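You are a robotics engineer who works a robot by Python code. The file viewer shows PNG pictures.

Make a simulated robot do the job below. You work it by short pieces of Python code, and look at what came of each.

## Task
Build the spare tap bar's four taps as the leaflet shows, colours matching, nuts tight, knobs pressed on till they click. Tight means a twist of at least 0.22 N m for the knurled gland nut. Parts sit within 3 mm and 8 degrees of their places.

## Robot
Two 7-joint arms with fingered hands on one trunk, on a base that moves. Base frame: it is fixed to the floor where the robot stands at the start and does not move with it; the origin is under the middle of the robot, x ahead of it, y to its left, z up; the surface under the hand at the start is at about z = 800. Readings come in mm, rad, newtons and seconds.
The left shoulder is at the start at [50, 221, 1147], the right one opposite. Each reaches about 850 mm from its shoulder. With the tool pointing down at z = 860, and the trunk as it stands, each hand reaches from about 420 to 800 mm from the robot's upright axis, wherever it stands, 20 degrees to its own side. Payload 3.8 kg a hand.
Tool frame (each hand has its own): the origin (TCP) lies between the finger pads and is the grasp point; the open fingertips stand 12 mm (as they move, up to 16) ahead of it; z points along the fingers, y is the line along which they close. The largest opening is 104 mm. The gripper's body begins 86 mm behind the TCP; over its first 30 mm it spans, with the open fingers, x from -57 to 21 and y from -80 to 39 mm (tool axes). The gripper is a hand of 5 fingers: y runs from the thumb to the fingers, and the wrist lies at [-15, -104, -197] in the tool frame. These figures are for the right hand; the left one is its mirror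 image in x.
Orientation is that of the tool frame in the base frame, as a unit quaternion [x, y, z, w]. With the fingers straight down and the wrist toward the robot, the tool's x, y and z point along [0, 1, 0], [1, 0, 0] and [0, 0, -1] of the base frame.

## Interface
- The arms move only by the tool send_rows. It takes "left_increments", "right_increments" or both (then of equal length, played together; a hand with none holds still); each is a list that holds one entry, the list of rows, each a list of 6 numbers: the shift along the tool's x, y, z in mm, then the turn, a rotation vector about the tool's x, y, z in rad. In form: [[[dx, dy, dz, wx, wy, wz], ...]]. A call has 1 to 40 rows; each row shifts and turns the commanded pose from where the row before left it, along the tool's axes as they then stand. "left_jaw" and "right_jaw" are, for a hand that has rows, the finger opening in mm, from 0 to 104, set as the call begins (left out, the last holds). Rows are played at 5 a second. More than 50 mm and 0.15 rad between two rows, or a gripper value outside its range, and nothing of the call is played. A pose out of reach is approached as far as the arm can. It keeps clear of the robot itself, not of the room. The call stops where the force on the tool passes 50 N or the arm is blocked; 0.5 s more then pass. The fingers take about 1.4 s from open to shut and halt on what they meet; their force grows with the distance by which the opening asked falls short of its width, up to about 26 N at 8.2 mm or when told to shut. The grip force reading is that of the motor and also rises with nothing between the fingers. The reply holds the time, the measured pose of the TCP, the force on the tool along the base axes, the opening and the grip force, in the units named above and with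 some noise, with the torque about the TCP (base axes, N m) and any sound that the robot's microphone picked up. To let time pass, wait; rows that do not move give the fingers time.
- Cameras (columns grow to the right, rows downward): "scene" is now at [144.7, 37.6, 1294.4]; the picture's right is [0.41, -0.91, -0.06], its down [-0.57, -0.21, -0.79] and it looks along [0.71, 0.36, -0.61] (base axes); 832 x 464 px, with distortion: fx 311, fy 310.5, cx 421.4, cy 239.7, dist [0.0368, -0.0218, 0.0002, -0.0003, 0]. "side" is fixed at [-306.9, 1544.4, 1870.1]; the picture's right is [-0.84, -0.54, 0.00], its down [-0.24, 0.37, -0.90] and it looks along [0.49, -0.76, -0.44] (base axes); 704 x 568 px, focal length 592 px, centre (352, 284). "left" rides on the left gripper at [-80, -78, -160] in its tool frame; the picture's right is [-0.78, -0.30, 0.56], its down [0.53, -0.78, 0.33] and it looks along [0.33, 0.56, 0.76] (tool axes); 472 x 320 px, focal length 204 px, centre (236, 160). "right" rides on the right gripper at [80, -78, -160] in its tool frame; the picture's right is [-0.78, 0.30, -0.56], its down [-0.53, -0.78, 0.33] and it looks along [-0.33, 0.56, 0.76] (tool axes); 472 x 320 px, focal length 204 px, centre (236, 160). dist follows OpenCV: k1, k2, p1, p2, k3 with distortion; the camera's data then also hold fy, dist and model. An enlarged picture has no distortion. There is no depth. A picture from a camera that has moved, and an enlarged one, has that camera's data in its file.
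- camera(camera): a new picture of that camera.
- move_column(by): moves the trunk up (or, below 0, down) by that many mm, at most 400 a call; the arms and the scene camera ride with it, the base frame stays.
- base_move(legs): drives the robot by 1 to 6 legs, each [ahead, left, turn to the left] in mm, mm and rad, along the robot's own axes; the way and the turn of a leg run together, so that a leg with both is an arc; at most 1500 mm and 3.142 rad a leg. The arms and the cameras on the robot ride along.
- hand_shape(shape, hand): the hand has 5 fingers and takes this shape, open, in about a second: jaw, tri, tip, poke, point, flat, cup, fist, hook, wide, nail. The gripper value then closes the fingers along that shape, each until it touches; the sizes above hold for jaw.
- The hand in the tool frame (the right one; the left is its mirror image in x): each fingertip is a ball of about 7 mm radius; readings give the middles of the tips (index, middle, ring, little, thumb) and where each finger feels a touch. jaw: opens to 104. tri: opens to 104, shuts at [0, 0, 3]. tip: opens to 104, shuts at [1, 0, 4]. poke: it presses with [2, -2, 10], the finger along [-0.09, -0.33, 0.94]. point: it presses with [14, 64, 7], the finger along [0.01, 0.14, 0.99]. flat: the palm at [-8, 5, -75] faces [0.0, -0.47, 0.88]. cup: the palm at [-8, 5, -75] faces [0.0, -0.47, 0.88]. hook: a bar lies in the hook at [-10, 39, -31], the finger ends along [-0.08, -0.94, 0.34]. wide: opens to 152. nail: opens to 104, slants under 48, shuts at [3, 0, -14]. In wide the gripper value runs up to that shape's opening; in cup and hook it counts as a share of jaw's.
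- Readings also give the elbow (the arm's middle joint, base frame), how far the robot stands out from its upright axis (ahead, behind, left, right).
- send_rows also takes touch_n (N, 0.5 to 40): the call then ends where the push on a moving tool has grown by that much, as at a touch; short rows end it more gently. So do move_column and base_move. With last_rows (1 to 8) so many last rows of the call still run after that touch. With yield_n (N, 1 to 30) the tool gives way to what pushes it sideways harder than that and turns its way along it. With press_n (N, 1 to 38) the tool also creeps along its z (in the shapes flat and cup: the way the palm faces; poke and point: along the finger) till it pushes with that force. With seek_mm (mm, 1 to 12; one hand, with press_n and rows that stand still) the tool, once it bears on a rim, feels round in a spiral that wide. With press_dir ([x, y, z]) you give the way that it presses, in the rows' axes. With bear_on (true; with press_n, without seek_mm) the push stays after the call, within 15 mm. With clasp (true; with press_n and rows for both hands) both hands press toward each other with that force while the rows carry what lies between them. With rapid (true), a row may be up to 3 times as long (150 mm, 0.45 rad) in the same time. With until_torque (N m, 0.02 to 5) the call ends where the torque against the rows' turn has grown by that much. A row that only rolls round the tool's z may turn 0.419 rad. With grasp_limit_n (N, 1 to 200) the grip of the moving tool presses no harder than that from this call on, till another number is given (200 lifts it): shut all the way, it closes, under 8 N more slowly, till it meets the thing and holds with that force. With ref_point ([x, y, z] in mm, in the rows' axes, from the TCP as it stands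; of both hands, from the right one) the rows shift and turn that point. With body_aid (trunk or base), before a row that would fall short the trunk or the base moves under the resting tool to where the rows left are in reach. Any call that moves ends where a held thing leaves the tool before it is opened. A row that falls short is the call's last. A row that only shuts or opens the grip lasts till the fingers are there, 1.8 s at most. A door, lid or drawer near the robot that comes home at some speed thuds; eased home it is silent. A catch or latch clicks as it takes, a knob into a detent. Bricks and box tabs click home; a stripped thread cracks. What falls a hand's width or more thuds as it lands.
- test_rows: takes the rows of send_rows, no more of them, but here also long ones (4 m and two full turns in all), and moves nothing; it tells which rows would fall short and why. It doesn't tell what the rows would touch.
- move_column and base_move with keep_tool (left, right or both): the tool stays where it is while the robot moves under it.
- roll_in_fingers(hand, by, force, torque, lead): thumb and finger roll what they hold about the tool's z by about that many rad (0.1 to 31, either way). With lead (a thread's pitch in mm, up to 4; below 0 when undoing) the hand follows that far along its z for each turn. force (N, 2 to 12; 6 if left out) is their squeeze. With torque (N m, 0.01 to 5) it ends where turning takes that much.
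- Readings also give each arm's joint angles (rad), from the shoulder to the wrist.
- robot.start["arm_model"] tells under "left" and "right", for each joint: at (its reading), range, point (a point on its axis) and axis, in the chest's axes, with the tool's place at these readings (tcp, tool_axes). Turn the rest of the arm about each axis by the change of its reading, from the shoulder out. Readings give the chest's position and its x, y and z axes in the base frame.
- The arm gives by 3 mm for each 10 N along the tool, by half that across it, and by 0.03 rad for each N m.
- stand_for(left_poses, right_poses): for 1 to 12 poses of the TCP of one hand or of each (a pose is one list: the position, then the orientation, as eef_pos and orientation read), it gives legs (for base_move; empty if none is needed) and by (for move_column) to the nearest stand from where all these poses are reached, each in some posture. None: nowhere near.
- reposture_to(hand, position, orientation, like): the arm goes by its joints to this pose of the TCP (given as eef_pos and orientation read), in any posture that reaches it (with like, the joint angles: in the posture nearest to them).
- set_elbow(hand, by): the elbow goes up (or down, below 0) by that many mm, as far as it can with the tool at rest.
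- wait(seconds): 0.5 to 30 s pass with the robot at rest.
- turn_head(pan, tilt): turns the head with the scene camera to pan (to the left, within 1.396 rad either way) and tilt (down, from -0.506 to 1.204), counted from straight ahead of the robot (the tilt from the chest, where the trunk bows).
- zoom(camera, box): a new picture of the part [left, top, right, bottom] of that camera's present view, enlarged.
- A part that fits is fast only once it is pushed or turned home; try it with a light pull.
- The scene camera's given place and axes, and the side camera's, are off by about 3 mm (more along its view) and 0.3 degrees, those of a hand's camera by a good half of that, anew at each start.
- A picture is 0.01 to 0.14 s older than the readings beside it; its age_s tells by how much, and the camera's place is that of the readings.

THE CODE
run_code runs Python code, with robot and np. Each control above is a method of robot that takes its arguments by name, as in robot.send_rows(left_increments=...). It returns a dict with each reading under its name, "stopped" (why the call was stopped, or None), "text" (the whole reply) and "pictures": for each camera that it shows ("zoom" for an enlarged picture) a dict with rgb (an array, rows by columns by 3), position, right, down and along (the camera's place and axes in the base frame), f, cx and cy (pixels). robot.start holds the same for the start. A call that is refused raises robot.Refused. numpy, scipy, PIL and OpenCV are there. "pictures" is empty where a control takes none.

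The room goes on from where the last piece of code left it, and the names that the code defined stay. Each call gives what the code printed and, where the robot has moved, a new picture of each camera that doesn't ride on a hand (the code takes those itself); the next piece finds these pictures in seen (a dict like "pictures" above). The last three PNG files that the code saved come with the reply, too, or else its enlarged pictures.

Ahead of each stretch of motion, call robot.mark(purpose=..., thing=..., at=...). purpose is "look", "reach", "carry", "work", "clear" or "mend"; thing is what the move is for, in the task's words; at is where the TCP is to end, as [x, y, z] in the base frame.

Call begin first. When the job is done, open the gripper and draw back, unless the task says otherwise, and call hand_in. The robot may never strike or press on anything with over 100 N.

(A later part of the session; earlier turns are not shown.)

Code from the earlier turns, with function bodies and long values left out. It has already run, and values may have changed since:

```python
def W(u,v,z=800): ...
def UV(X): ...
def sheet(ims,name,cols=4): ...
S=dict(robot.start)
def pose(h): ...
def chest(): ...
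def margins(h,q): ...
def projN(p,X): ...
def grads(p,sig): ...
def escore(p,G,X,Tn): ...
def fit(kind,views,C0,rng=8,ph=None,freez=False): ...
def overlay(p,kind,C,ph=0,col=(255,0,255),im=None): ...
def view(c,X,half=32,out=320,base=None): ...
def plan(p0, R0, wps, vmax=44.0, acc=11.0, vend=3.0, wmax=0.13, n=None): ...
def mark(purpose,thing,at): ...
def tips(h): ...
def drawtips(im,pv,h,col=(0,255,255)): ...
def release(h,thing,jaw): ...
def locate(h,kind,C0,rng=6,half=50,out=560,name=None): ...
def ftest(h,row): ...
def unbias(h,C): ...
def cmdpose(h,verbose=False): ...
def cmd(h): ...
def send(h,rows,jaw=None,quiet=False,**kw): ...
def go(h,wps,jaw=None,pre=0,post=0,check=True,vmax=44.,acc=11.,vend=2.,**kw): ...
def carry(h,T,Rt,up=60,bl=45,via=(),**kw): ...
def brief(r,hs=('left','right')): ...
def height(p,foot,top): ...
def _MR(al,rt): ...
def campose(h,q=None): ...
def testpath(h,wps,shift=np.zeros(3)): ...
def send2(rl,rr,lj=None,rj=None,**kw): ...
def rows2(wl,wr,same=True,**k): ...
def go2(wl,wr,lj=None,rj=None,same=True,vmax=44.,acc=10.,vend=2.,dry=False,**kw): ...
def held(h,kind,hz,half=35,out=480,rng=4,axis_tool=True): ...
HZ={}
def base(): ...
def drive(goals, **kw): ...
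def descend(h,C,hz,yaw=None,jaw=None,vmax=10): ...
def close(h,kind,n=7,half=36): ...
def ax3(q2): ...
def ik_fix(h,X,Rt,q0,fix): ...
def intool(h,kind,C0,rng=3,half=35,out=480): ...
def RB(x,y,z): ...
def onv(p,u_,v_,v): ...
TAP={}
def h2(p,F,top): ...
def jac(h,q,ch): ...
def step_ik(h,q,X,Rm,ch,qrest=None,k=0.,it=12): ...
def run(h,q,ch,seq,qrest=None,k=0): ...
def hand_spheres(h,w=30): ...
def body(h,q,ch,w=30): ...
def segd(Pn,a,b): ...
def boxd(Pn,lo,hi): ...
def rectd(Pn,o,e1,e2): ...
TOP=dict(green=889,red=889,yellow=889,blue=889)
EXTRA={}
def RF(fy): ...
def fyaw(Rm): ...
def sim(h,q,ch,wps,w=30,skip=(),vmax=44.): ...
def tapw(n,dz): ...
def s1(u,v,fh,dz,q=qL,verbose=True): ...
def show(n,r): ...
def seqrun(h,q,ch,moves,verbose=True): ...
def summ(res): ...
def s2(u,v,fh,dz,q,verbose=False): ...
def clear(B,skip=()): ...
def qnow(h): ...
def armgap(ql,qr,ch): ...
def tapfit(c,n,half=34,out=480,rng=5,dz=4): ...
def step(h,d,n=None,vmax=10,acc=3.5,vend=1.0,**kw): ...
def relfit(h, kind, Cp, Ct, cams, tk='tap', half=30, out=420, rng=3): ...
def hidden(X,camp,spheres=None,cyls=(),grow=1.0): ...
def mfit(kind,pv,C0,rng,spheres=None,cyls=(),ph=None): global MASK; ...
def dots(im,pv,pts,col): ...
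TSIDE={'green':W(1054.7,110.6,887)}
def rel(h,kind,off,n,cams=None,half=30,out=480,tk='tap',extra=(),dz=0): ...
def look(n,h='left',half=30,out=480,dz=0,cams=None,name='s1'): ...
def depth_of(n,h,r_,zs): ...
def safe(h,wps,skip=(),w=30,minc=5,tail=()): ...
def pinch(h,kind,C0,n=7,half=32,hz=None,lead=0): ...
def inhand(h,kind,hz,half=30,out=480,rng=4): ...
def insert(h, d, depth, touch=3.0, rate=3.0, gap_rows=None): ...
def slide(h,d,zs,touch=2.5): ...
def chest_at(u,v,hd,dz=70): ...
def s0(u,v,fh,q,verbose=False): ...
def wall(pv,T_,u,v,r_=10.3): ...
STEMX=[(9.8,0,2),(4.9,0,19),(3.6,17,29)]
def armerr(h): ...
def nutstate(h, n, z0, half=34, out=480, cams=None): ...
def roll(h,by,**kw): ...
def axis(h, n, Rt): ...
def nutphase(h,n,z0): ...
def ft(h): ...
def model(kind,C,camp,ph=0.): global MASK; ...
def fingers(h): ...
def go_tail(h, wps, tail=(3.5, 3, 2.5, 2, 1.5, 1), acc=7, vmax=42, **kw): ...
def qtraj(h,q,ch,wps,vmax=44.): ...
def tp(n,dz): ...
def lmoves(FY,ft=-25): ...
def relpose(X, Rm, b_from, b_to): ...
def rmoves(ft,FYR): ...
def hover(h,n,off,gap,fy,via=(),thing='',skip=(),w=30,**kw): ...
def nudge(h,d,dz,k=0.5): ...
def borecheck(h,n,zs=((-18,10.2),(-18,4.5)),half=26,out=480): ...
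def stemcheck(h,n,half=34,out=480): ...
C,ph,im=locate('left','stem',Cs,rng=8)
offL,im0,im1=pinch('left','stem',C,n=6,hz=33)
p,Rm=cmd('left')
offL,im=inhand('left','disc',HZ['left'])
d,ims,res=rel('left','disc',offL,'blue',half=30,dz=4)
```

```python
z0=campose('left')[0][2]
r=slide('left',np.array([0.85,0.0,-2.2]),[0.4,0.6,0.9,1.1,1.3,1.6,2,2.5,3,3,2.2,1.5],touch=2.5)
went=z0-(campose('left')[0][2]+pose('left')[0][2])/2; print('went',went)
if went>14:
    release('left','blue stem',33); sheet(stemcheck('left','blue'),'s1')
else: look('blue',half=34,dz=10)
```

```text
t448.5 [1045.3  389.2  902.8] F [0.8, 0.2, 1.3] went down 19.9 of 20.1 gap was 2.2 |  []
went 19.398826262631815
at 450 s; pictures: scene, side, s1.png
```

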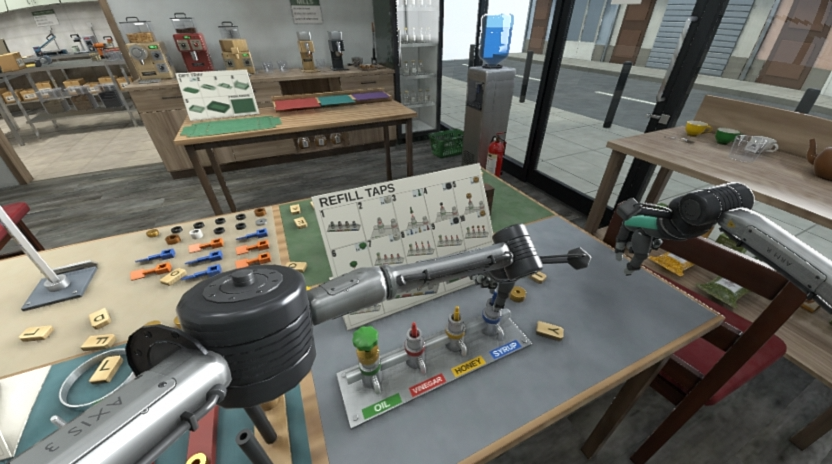

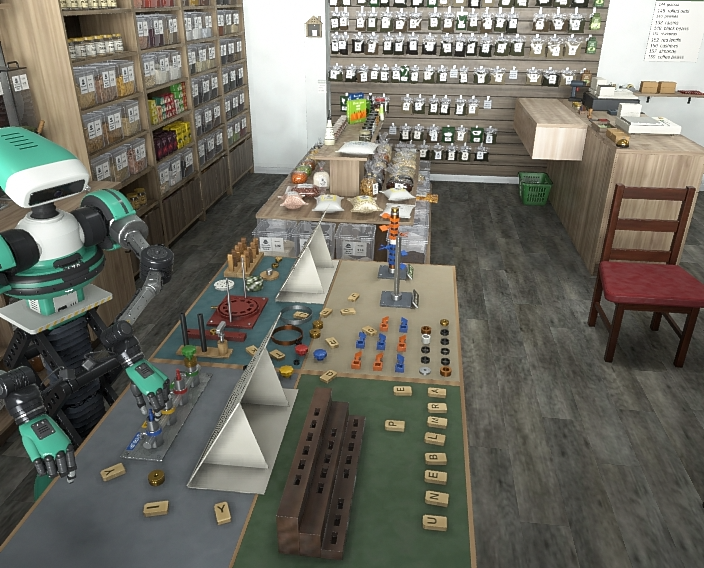

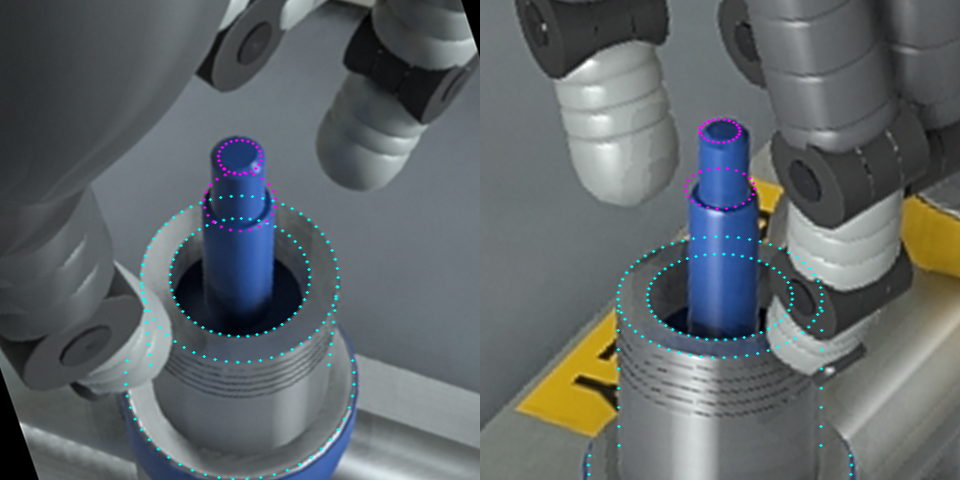

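```python
TOP['blue']=916; TAP['blue']=W(1047.2,389.2,887); p,Rm=cmd('left'); Cr=W(919,9,800)
f=-25
wps=[(p+[0,0,88],Rm,55),(W(1000,110,995),RF(-25),90),(Cr+[0,0,165],RF(f),70),(Cr+[0,0,48],RF(f))]
safe('left',wps,w=33,skip=('blue',),tail=[(Cr+[0,0,13],RF(f))]); mark('reach','black ring',Cr+[0,0,13]); go('left',wps)
C,ph,im=locate('left','ring',Cr,rng=8)
sheet([im],'s1')
```

```text
sim err 0.0 mg 0.25 j 2 q2 1.12 (32, 'screw', 22) [1144.0, -321.0, 1134.0]
t453.9 left [918.3   8.1 846.8] err [-0.7 -0.9 -1.2] yaw 154.9 tilt 0.0 F [1.7, 0.3, 0.1] w 30.9 g 0.1 stop None
seen ring [916.7  13.3 800. ] phase -25.4 score 2.52 vs guess [-2.3  4.3]
at 454 s; pictures: scene, side, s1.png
```

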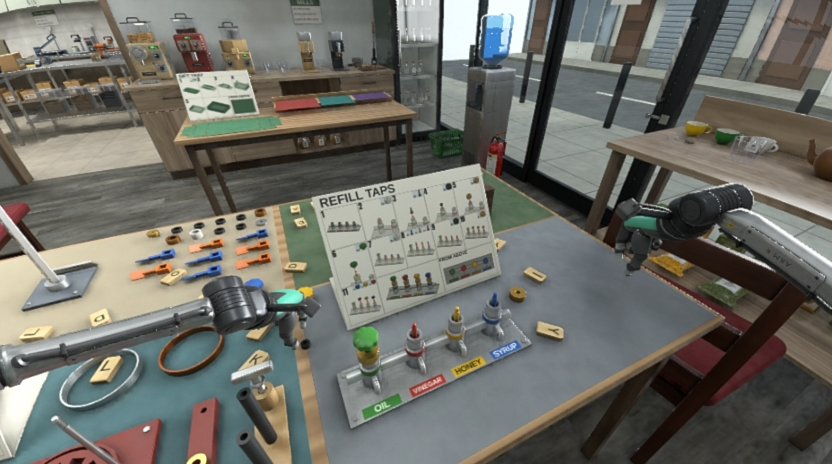

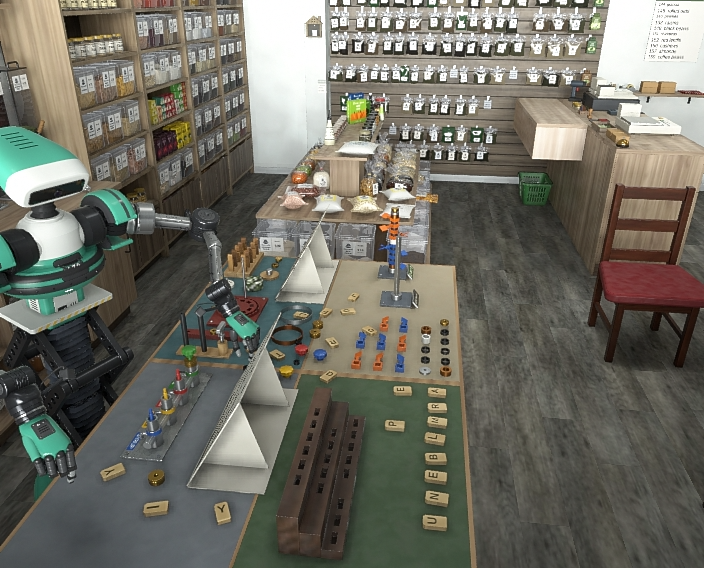

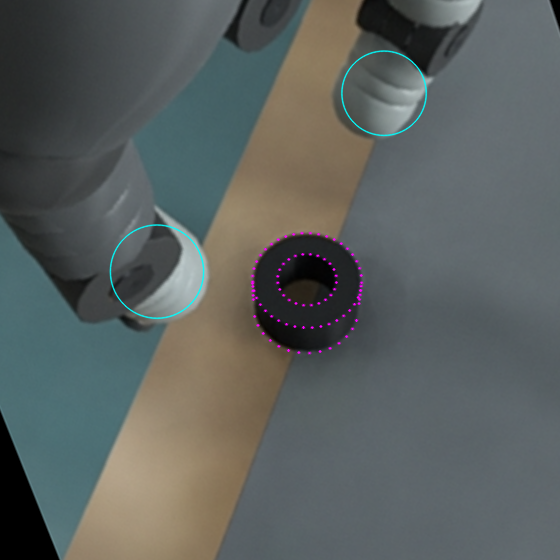

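```python
descend('left',C,12.8)
offL,im0,im1=pinch('left','ring',C,n=6,hz=12.5)
sheet([im0,im1],'s1'); print(HZ)
```

```text
t455.4 left [918.2  12.4 812.4] err [-0.4 -0.2 -0.4] yaw 154.9 tilt 0.0 F [-0.1, 0.2, 0.5] w 31.0 g 0.1 stop None
before [-0.9  4.3 11.8] score 2.04 corr [-0.8  2.6] -0.4
t457.6 left [916.7  14.5 814.3] err [0.1 0.1 1.1] yaw 155.0 tilt 0.0 F [-0.7, -0.4, 0.0] w 11.2 g 5.9 stop None
held ring uvz [917.6  13.  799.6] tool [ 1.2  0.8 13.9] score 1.79 touch [[-0.5, 9.1, 4.8], [-0.5, -10.0, 2.7]]
tips [-0.3, 13.4, 5.4] [-0.5, -15.6, 3.2]
{'left': np.float64(13.94623391570326), 'right': np.float64(34.121706503887026)}
at 458 s; pictures: scene, side, s1.png
```

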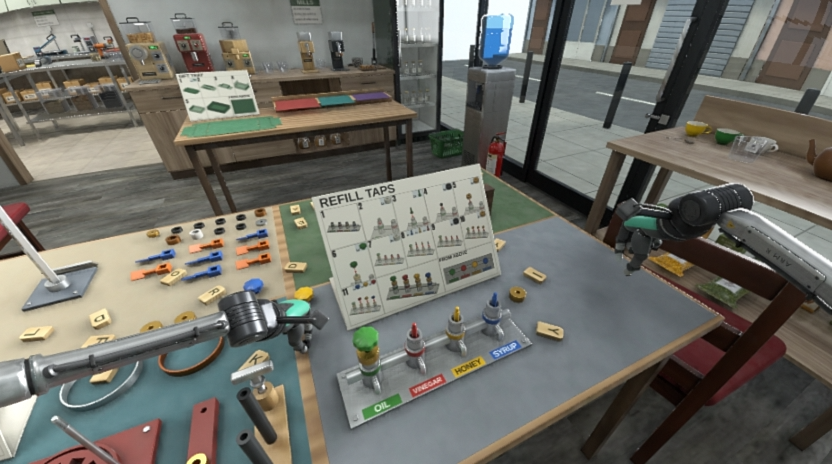

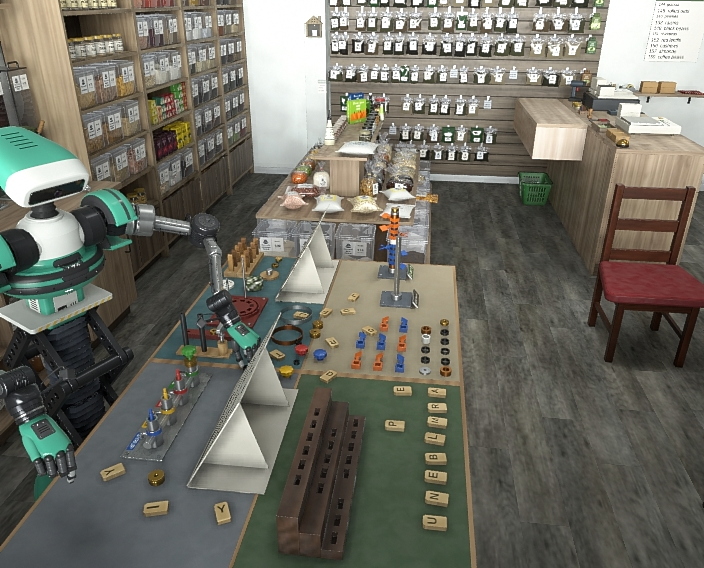

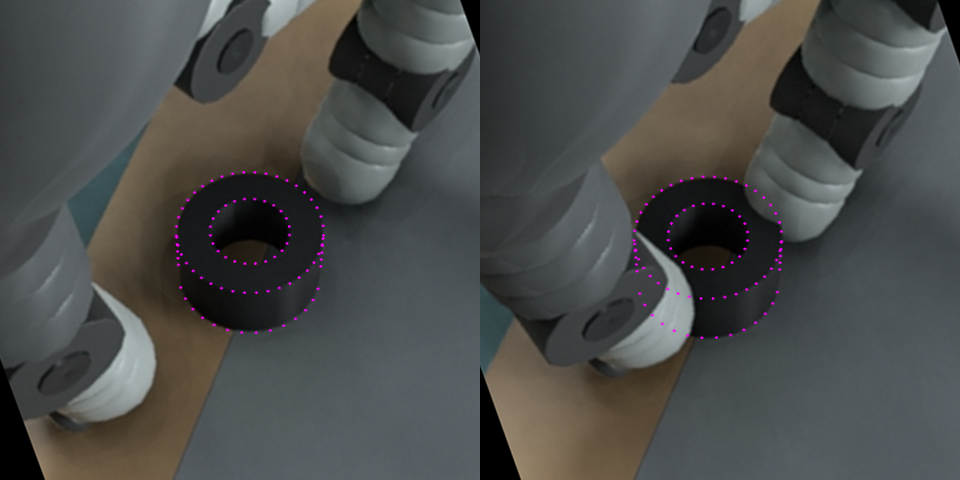

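```python
p,Rm=cmd('left'); offL=np.array([1.0,0.6,13.4]); HZ['left']=13.4
hover('left','blue',offL,33.5,-25,via=[(p+[0,0,170],Rm,75),(W(1005,120,992),RF(-25),90),(tp('blue',103),RF(-25),45)],thing='black ring')
offL,im=inhand('left','ring',HZ['left'])
d,ims,res=rel('left','ring',offL,'blue',half=42,extra=STEMX); print(d,armerr('left')); sheet(ims,'s1')
```

```text
sim err 0.0 mg 0.26 j 2 q2 1.1 (42, 'leaf1', 4) [1163.0, 5.0, 1159.0]
t463.1 left [1047.3  389.8  932.7] err [-0.9 -0.  -1.2] yaw 155.0 tilt 0.1 F [0.3, 0.0, 0.0] w 9.5 g 6.0 stop None
in hand ring [ 0.1  0.3 13.4] 2.77
   left tap [1047.5  390.6  887. ] rel [ 0.7 -1.  33.3] tool [  0.6  -1.1 -33.3] scores 2.54 2.95
   side tap [1052.9  381.3  887. ] rel [-0.2  0.  33.3] tool [  0.1   0.2 -33.3] scores 0 3.35
rel uvz [ 0.3 -1.1 32.4] tool [  0.9  -0.8 -32.4] miss 0.11
[  0.9  -0.8 -32.4] [0.3 0.2 0.7]
at 463 s; pictures: scene, side, s1.png
```

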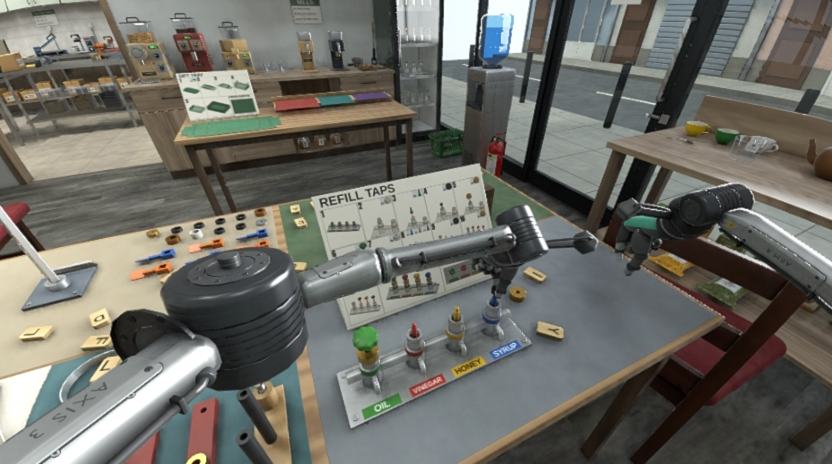

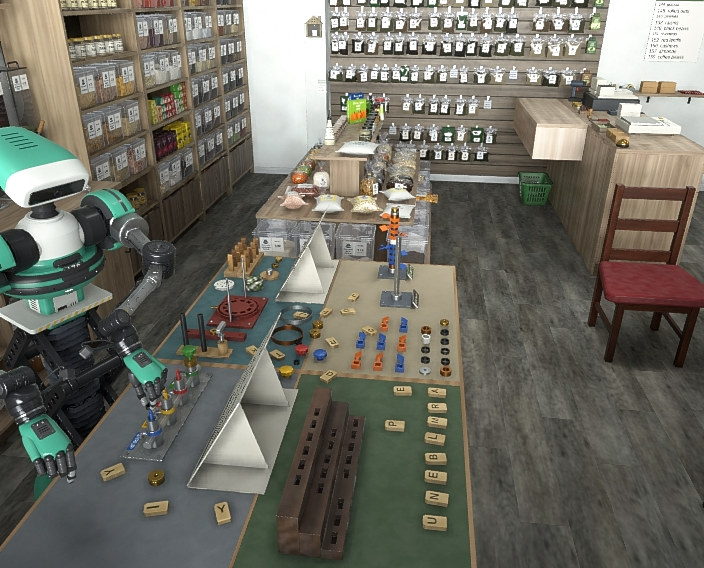

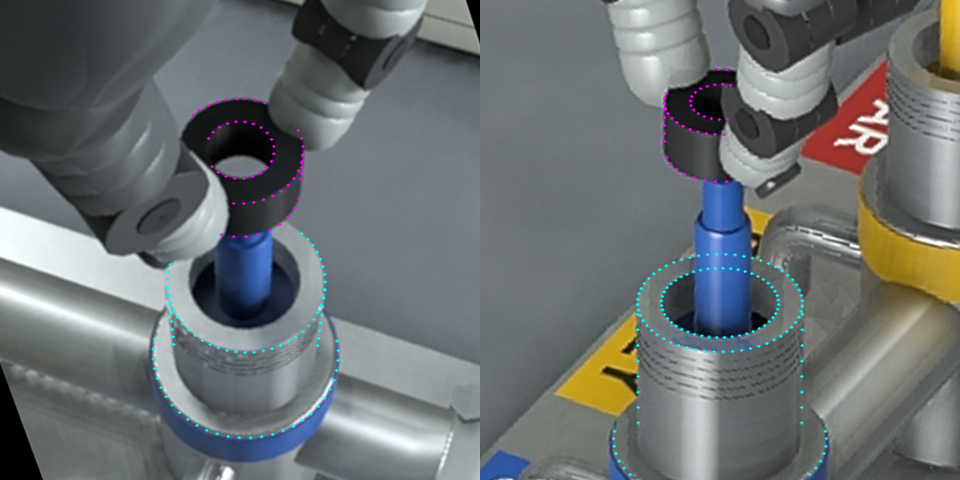

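```python
r=slide('left',np.array([0.6,-0.9,-32.4]),[1.2,1.8,2.5,2.5,2,1.5,1.2,1.2,1.5,2.5,3.5,4,3,2],touch=2.5)
d,ims,res=rel('left','ring',offL,'blue',half=34,extra=STEMX,dz=6); print(d,armerr('left')); sheet(ims,'s1')
```

```text
t466.3 [1046.7  390.8  903.8] F [-0.1, -0.1, -1.0] went down 28.9 of 30.4 gap was 32.4 |  []
   left tap [1046.3  389.7  887. ] rel [0.1 1.3 3.2] tool [-1.2  0.4 -3.2] scores 2.29 2.26
   side tap [1052.9  381.3  887. ] rel [-0.9  1.5  3.2] tool [-1.   1.4 -3.2] scores 0 2.75
rel uvz [-0.4  1.   2.5] tool [-0.8  0.8 -2.5] miss 0.22
[-0.8  0.8 -2.5] [0.3 0.5 0.3]
at 466 s; pictures: scene, side, s1.png
```

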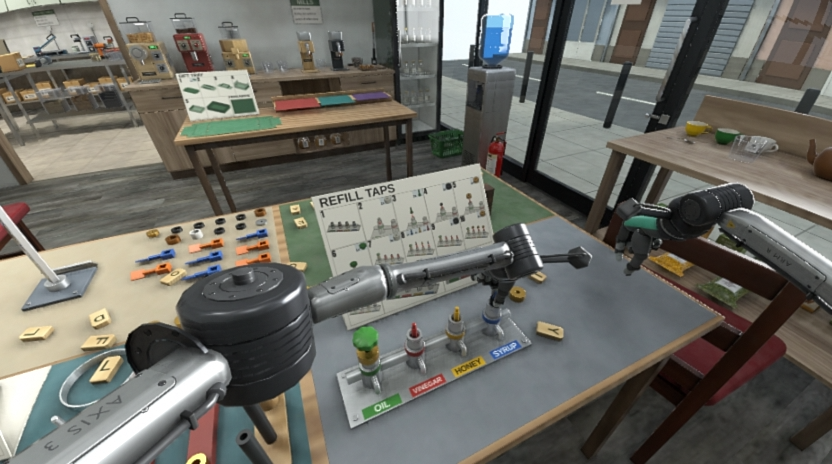

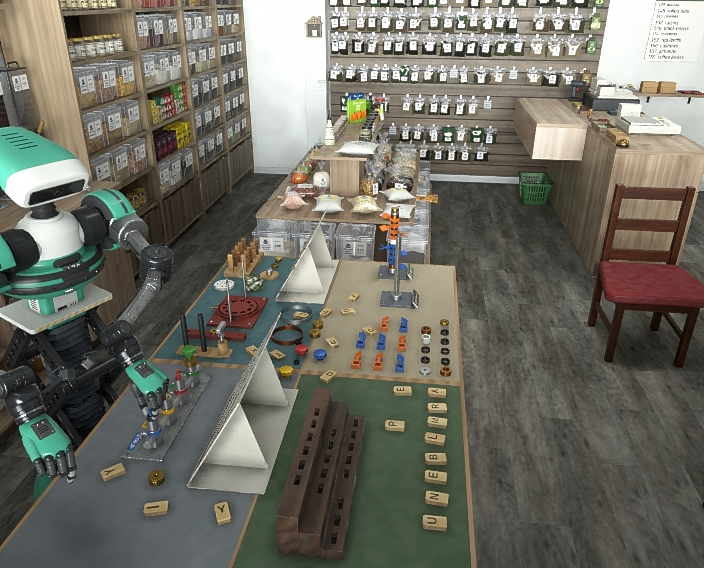

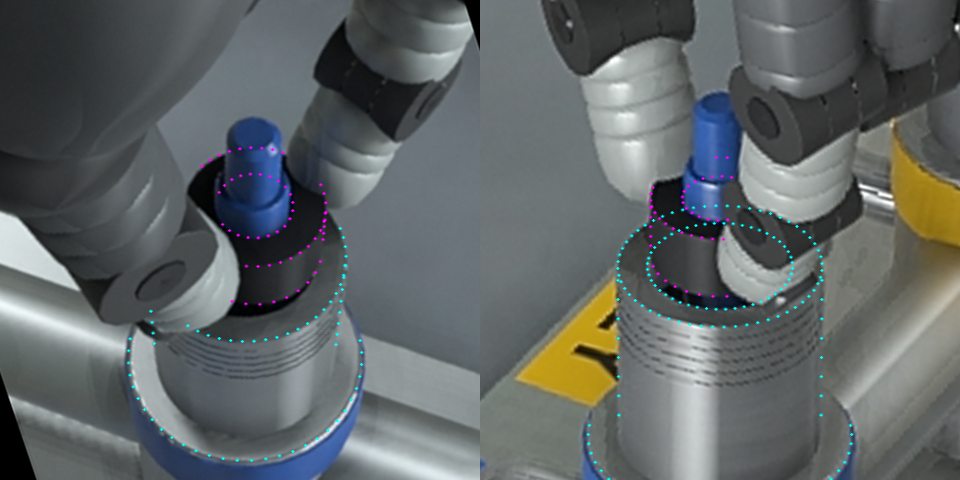

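```python
r=slide('left',np.array([-0.9,0.6,-2.5]),[0.5,0.6,0.8,1,1,0.8],touch=2.5)
d,ims,res=rel('left','ring',offL,'blue',half=30,extra=STEMX,dz=8); print(d,armerr('left')); sheet(ims,'s1')
```

```text
t467.7 [1046.7  390.   899.1] F [-0.3, -0.8, 0.5] went down 4.7 of 4.7 gap was 2.5 |  []
   left tap [1047.8  388.1  887. ] rel [ 0.6 -0.2 -1.2] tool [-0.1 -0.6  1.2] scores 2.44 2.07
   side tap [1052.9  381.3  887. ] rel [-0.7  0.5 -1.2] tool [-0.1  0.8  1.2] scores 0 2.37
rel uvz [-0.  -0.5 -2.2] tool [ 0.4 -0.1  2.2] miss 0.1
[ 0.4 -0.1  2.2] [ 0.7 -0.2 -0.1]
at 468 s; pictures: scene, side, s1.png
```

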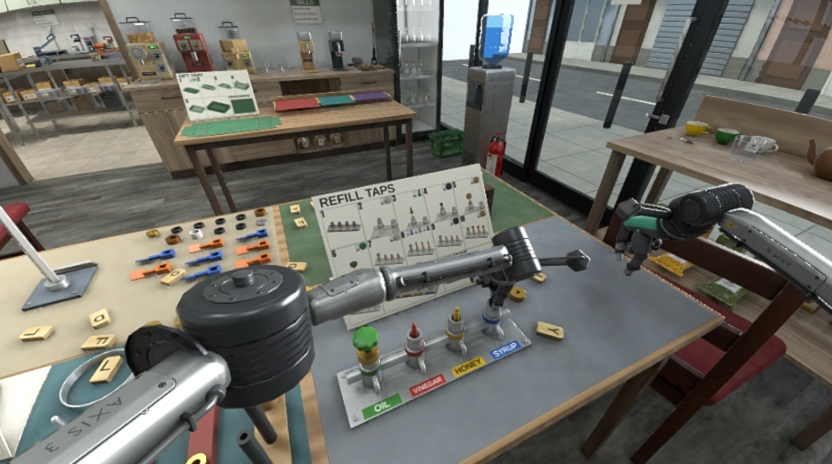

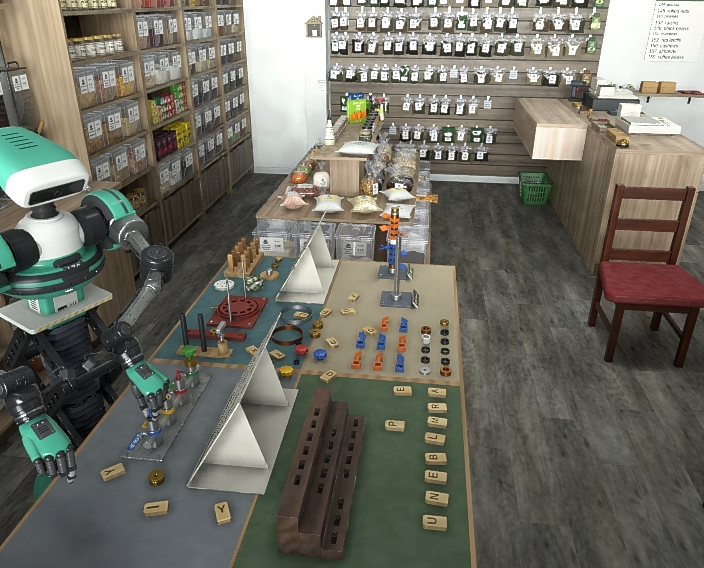

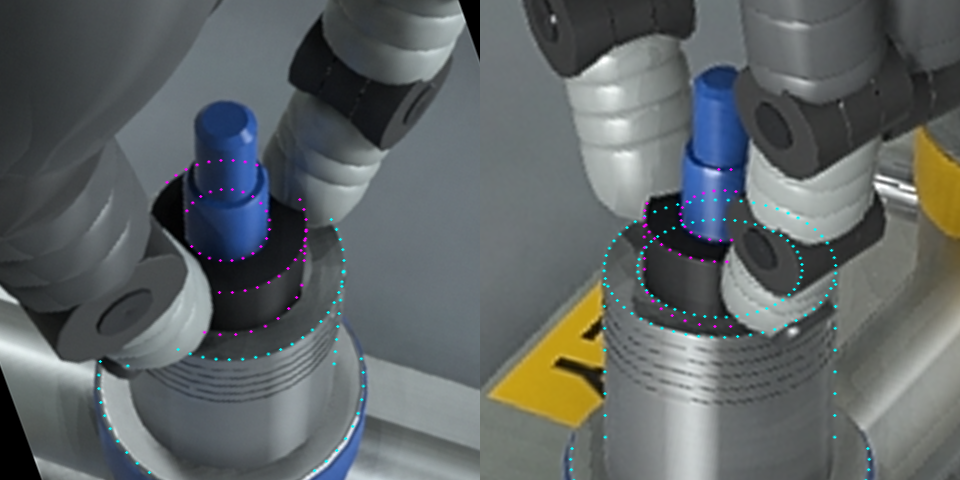

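```python
release('left','black ring',33)
def ringcheck(h,n,half=30,out=480):
    ims=[]
    for c in(h,'side'):
        Ct=TAP[n] if c==h else TSIDE[n]; pv=view(c,Ct+[0,0,8],half,out)
        T_=mfit('tap',pv,Ct,3,fingers(h),[(Ct,)+x for x in STEMX])[0] if c==h else Ct
        im=dots(pv['rgb'].copy(),pv,model('tap',T_,pv['position'])[0],(0,255,255)); t=np.linspace(0,2*np.pi,24)
        for z,r_ in((2,9.8),(19,4.9),(29,2.8)): im=dots(im,pv,T_+np.c_[r_*np.cos(t),r_*np.sin(t),0*t+z],(255,0,255))
        ims.append(im)
    return ims
sheet(ringcheck('left','blue'),'s1')
p,Rm=cmd('left'); Cr=W(764,-41,800)
for f in(-30,-22,-15,-5):
    wps=[(p+[0,0,92],Rm,55),(W(985,40,995),RF((f-25)/2),110),(Cr+W(10,-10,150),RF(f),70),(Cr+[0,0,48],RF(f))]
    q,r=sim('left',qnow('left'),chest(),wps,w=33,skip=('blue',)); show(str(f),r)
    q,r=sim('left',q,chest(),[(Cr+[0,0,13],RF(f))],w=33); show('   down',r)
```

```text
-30 err 0.0 mg 0.25 j 2 q2 1.14 (31, 'rk', 5) [1120.0, -265.0, 1139.0]
      down err 0.0 mg 0.87 j 4 q2 0.79 (21, 'rk', 5) [1120.0, -250.0, 1124.0]
   -22 err 0.0 mg 0.25 j 2 q2 1.13 (33, 'rk', 5) [1120.0, -266.0, 1141.0]
      down err 0.0 mg 0.93 j 4 q2 0.8 (23, 'bk', 11) [1120.0, -252.0, 1126.0]
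   -15 err 0.0 mg 0.25 j 2 q2 1.11 (36, 'rk', 5) [1119.0, -264.0, 1141.0]
      down err 0.0 mg 0.96 j 4 q2 0.79 (21, 'rk', 14) [1120.0, -250.0, 1126.0]
   -5 err 0.0 mg 0.25 j 2 q2 1.08 (39, 'bk', 0) [1117.0, -257.0, 1140.0]
      down err 0.0 mg 0.98 j 4 q2 0.77 (20, 'rk', 14) [1118.0, -244.0, 1125.0]
at 469 s; pictures: scene, side, s1.png
```

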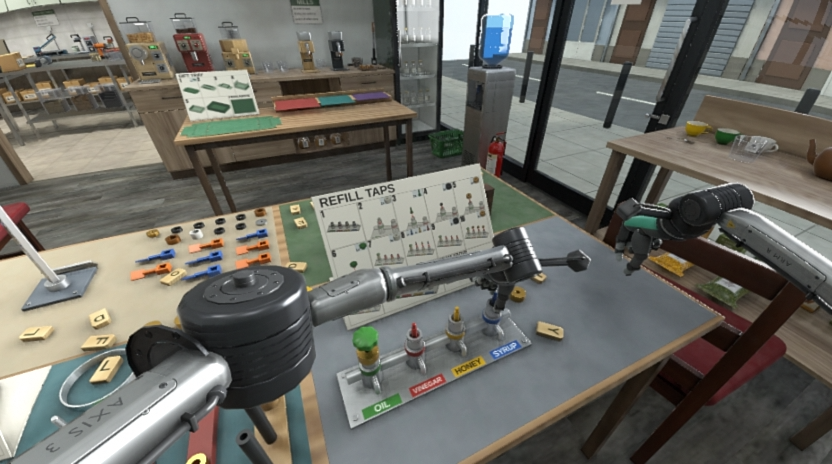

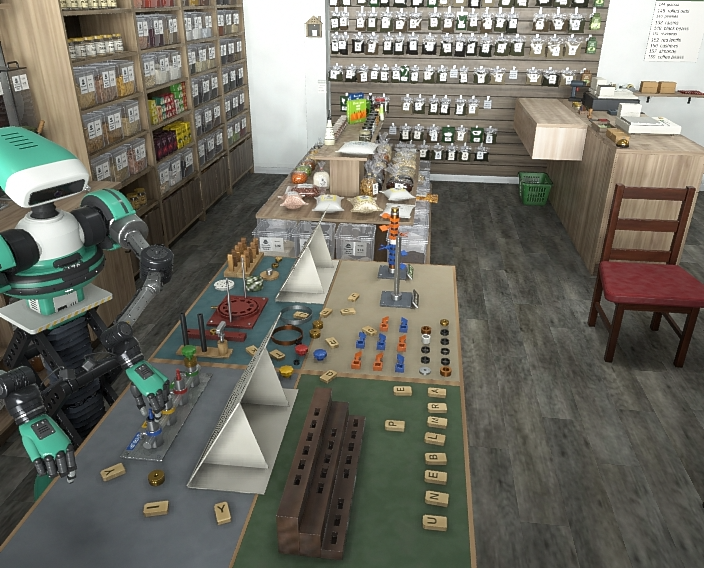

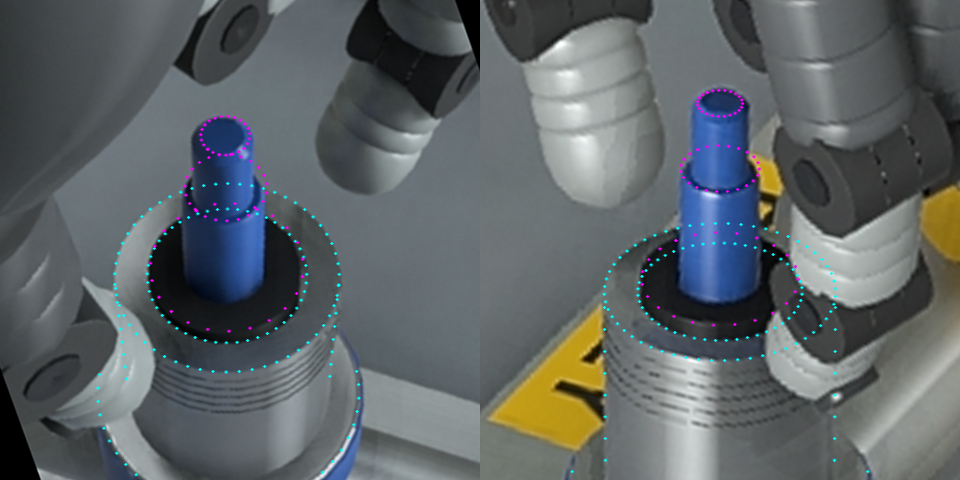

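```python
f=-22
wps=[(p+[0,0,92],Rm,55),(W(985,40,995),RF((f-25)/2),110),(Cr+W(10,-10,150),RF(f),70),(Cr+[0,0,46],RF(f))]
safe('left',wps,w=33,skip=('blue',)); mark('reach','black ring',Cr+[0,0,13]); go('left',wps)
C,ph,im=locate('left','ring',Cr,rng=8)
pv=view('left',W(782,-157,805),60,560); Ck2,ph,s_=fit('ring',[pv],W(782,-157,800),8); print(UV(Ck2),s_)
sheet([im,overlay(pv,'ring',Ck2,ph)],'s1')
```

```text
sim err 0.0 mg 0.25 j 2 q2 1.13 (32, 'rk', 5) [1120.0, -265.0, 1140.0]
t474.0 left [765.7 -39.5 845.3] err [ 1.7  1.5 -0.7] yaw 158.1 tilt 0.1 F [0.1, 0.4, 0.1] w 33.7 g 0.1 stop None
seen ring [765.3 -39.8 800. ] phase -23.6 score 2.52 vs guess [1.3 1.2]
[ 783.  -156.5  800. ] 2.6084543175352777
at 474 s; pictures: scene, side, s1.png
```

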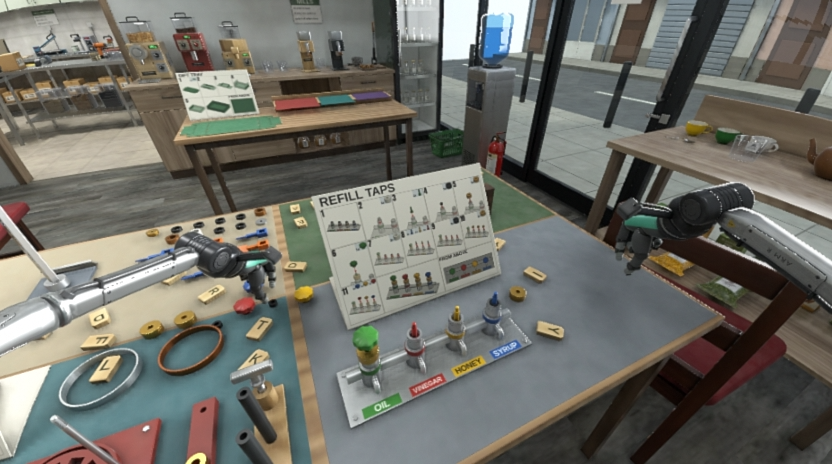

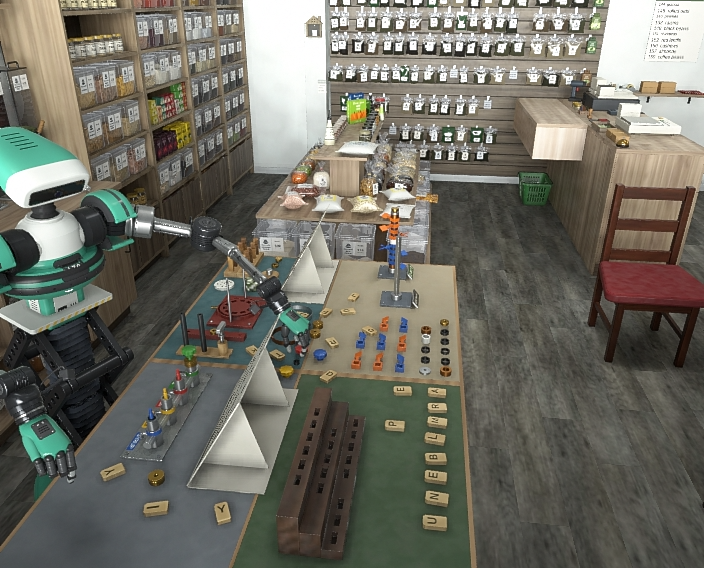

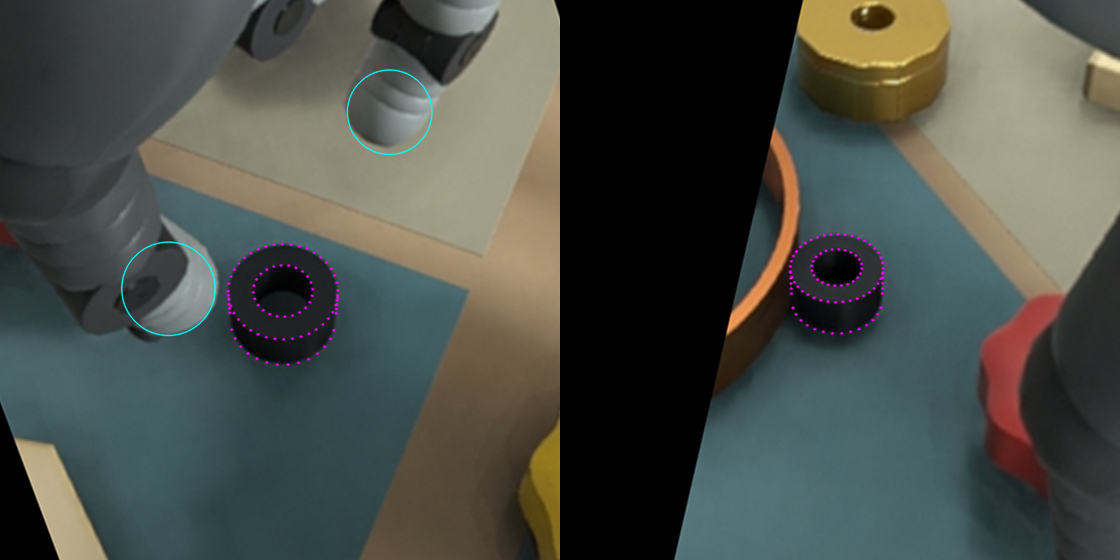

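```python
descend('left',C,12.8)
offL,im0,im1=pinch('left','ring',C,n=6,hz=12.0)
sheet([im0,im1],'s1'); print(HZ)
```

```text
t475.5 left [767.3 -39.  812.1] err [ 0.1  1.5 -0.7] yaw 158.1 tilt 0.1 F [0.5, 0.1, 0.4] w 33.6 g 0.2 stop None
before [ 0.8  4.2 12.4] score 1.96 corr [0.9 2.5] 0.3
t477.6 left [766.1 -40.2 812.8] err [1.6 0.1 0.3] yaw 158.1 tilt 0.2 F [-0.2, 0.0, 0.2] w 12.2 g 5.8 stop None
held ring uvz [766.2 -41.5 800. ] tool [ 1.3 -0.9 12.8] score 1.8 touch [[0.5, 7.4, 5.8], [0.5, -11.4, 3.3]]
tips [-1.0, 11.4, 5.6] [-0.3, -18.4, 2.7]
{'left': np.float64(12.837628788522807), 'right': np.float64(34.121706503887026)}
at 478 s; pictures: scene, side, s1.png
```

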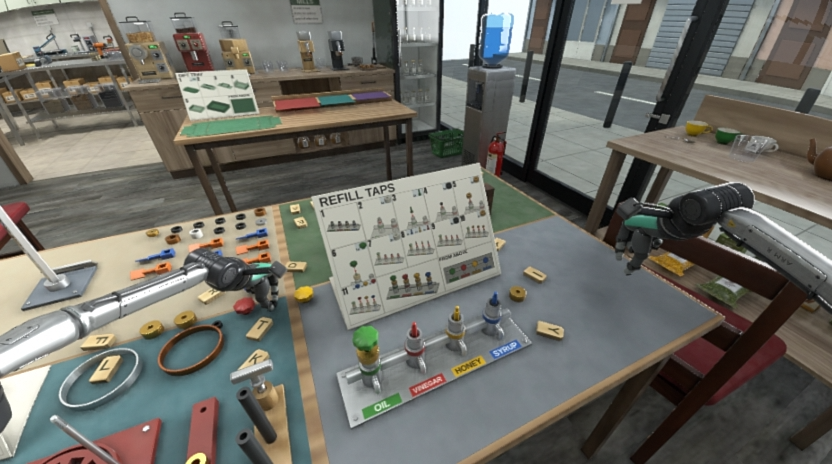

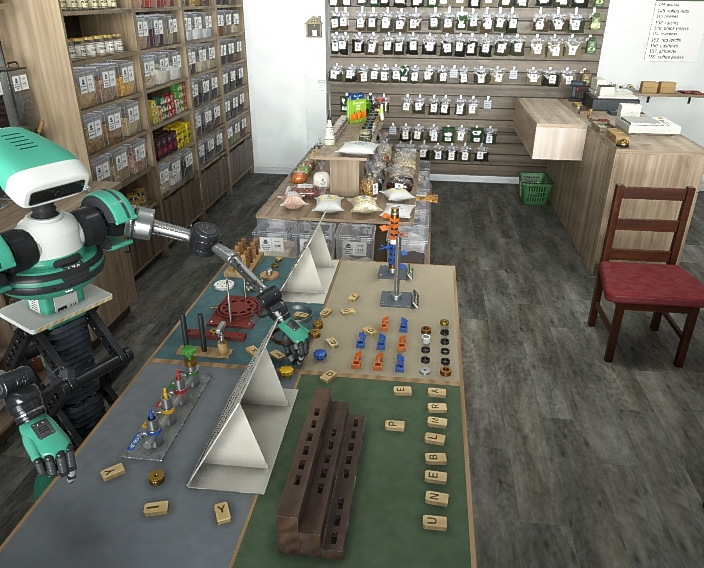

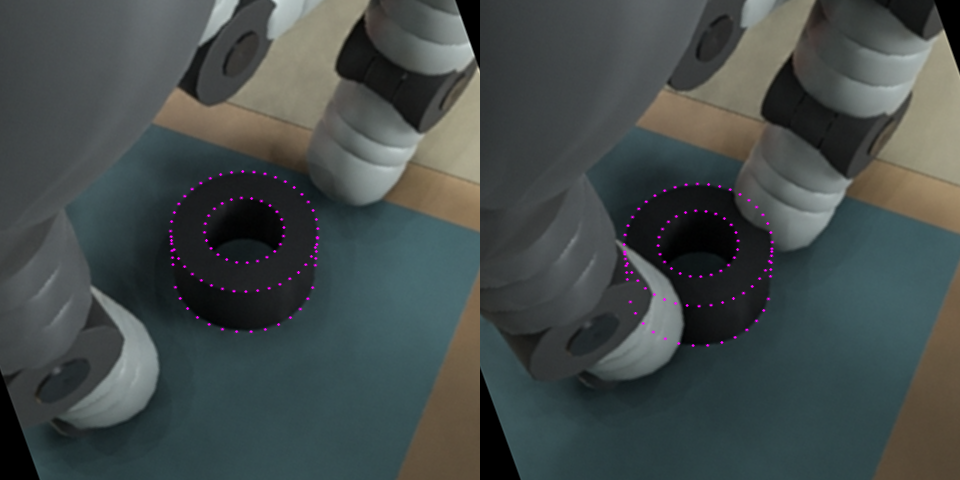

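```python
p,Rm=cmd('left'); offL=np.array([0.8,-0.9,HZ['left']])
hover('left','yellow',offL,33.5,-25,via=[(p+W(5,-5,150),Rm,75),(W(990,45,992),RF(-24),110),(tp('yellow',103),RF(-25),45)],thing='black ring')
offL,im=inhand('left','ring',HZ['left'])
d,ims,res=rel('left','ring',offL,'yellow',half=42,extra=STEMX); print(d,armerr('left')); sheet(ims,'s1')
```

```text
sim err 0.0 mg 0.45 j 4 q2 1.12 (28, 'rk', 5) [1113.0, -84.0, 1156.0]
t483.4 left [1046.   300.6  932.9] err [-0.8 -0.4 -0.4] yaw 155.2 tilt 0.0 F [-0.2, -0.1, 0.0] w 11.7 g 6.1 stop None
in hand ring [ 0.4 -1.3 12.8] 2.69
   left tap [1047.   298.5  887. ] rel [ 0.3 -0.3 33. ] tool [  0.2  -0.4 -33. ] scores 2.38 2.87
   side tap [1053.5  291.   887. ] rel [-0.8  0.4 33. ] tool [  0.    0.9 -33. ] scores 0 3.54
rel uvz [-0.2 -0.5 32.2] tool [  0.6  -0.  -32.2] miss 0.11
[  0.6  -0.  -32.2] [1.3 0.2 0.5]
at 483 s; pictures: scene, side, s1.png
```

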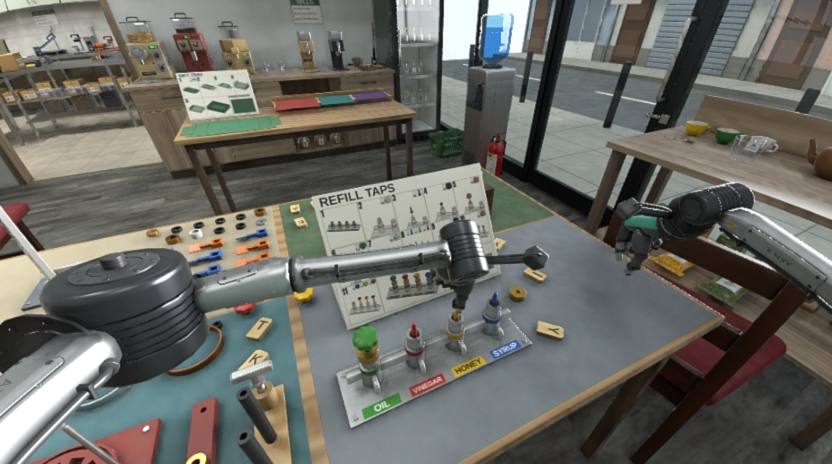

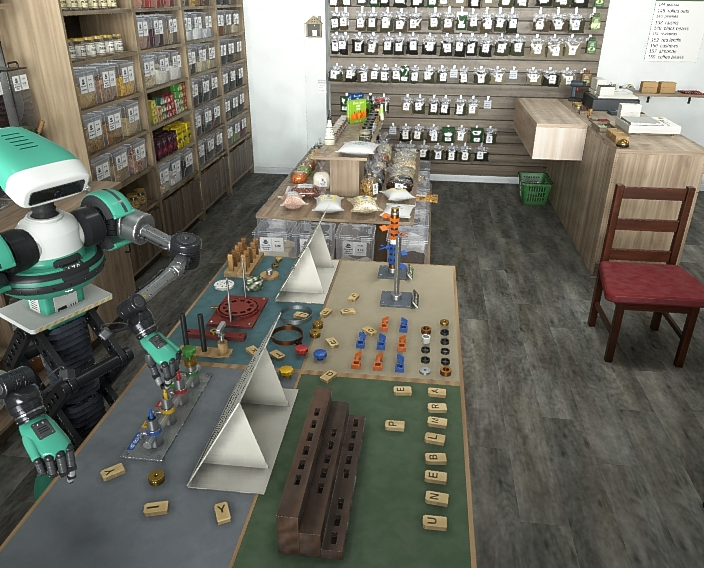

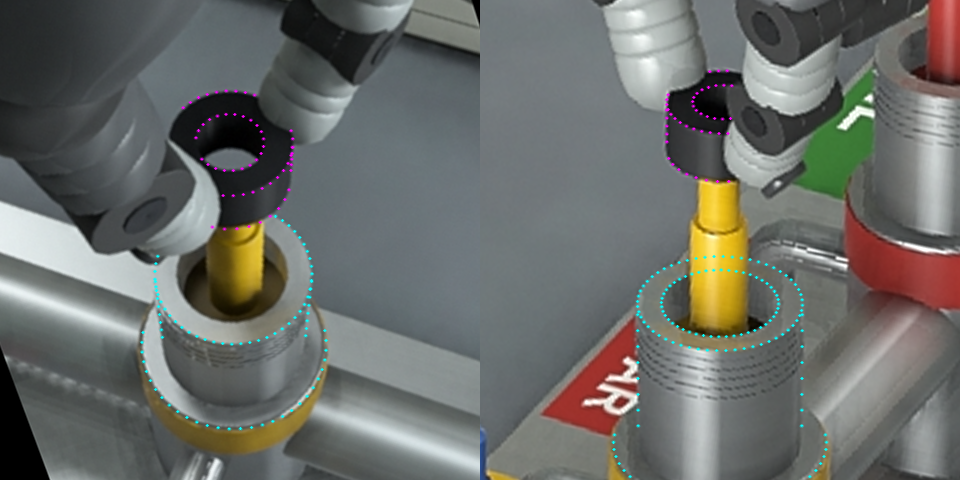

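```python
r=slide('left',np.array([0.0,0.0,-32.2]),[1.2,1.8,2.5,2.5,2,1.5,1.2,1.2,1.5,2.5,3.5,4,3,2],touch=2.5)
d,ims,res=rel('left','ring',offL,'yellow',half=34,extra=STEMX,dz=6); print(d,armerr('left')); sheet(ims,'s1')
```

```text
t486.6 [1047.   301.6  903.2] F [-0.8, 0.2, -0.1] went down 29.7 of 30.4 gap was 32.2 |  []
   left tap [1047.2  299.3  887. ] rel [1.3 0.8 3.9] tool [-1.3 -0.8 -3.9] scores 2.44 2.39
   side tap [1053.5  291.   887. ] rel [-1.5  2.8  3.9] tool [-1.9  2.5 -3.9] scores 0 2.87
rel uvz [-0.   0.3  1.8] tool [-0.2  0.1 -1.8] miss 0.09
[-0.2  0.1 -1.8] [-0.8 -0.7 -0.5]
at 487 s; pictures: scene, side, s1.png
```

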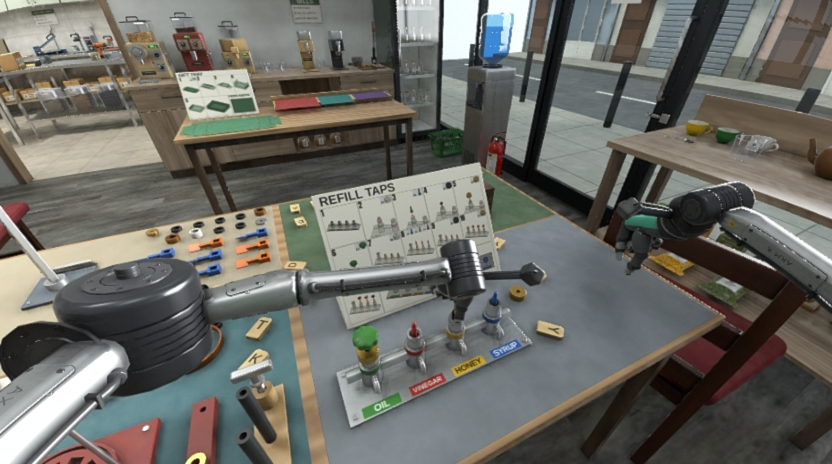

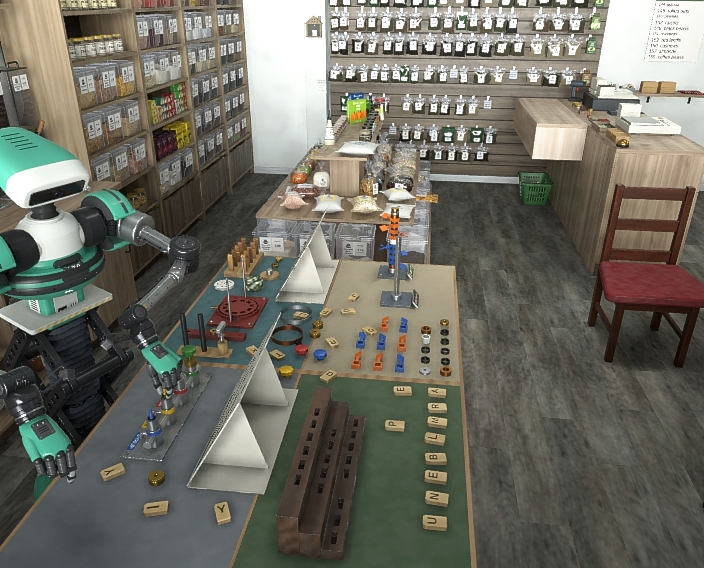

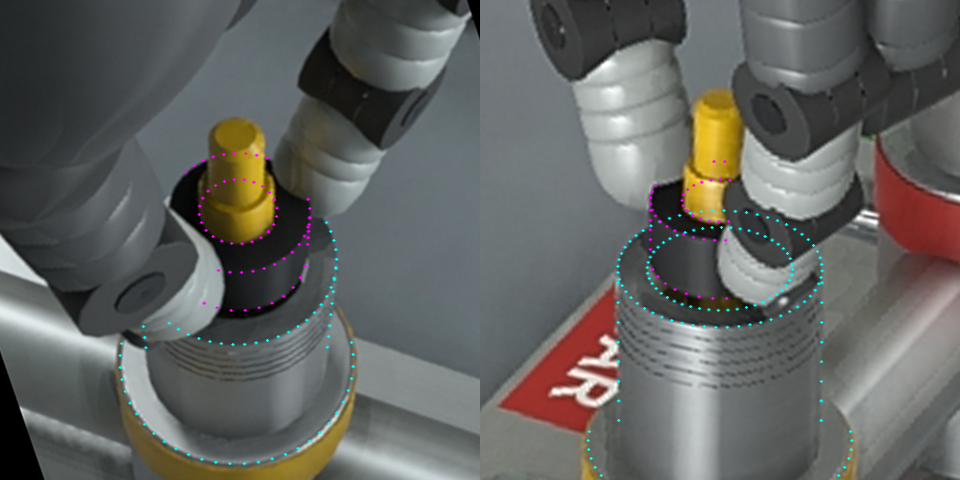

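```python
r=slide('left',np.array([-0.2,0.1,-1.8]),[0.8,1,1,0.8,0.5],touch=2.5)
d,ims,res=rel('left','ring',offL,'yellow',half=30,extra=STEMX,dz=8); print(d)
if d[2]>0.8:
    release('left','black ring',33); ims+=ringcheck('left','yellow')
sheet(ims,'s1')
```

```text
t488.3 [1046.   301.3  899.9] F [-0.1, 1.0, 2.0] went down 3.3 of 4.1 gap was 1.8 | stopped in row 5 (left []
   left tap [1047.7  299.2  887. ] rel [0.7 0.2 0.2] tool [-0.5 -0.6 -0.2] scores 2.31 2.42
   side tap [1053.5  291.   887. ] rel [-1.6  1.8  0.2] tool [-1.   2.2 -0.2] scores 0 2.55
rel uvz [-0.4 -0.3 -1.5] tool [0.4 0.2 1.5] miss 0.08
[0.4 0.2 1.5]
at 490 s; pictures: scene, side, s1.png
```

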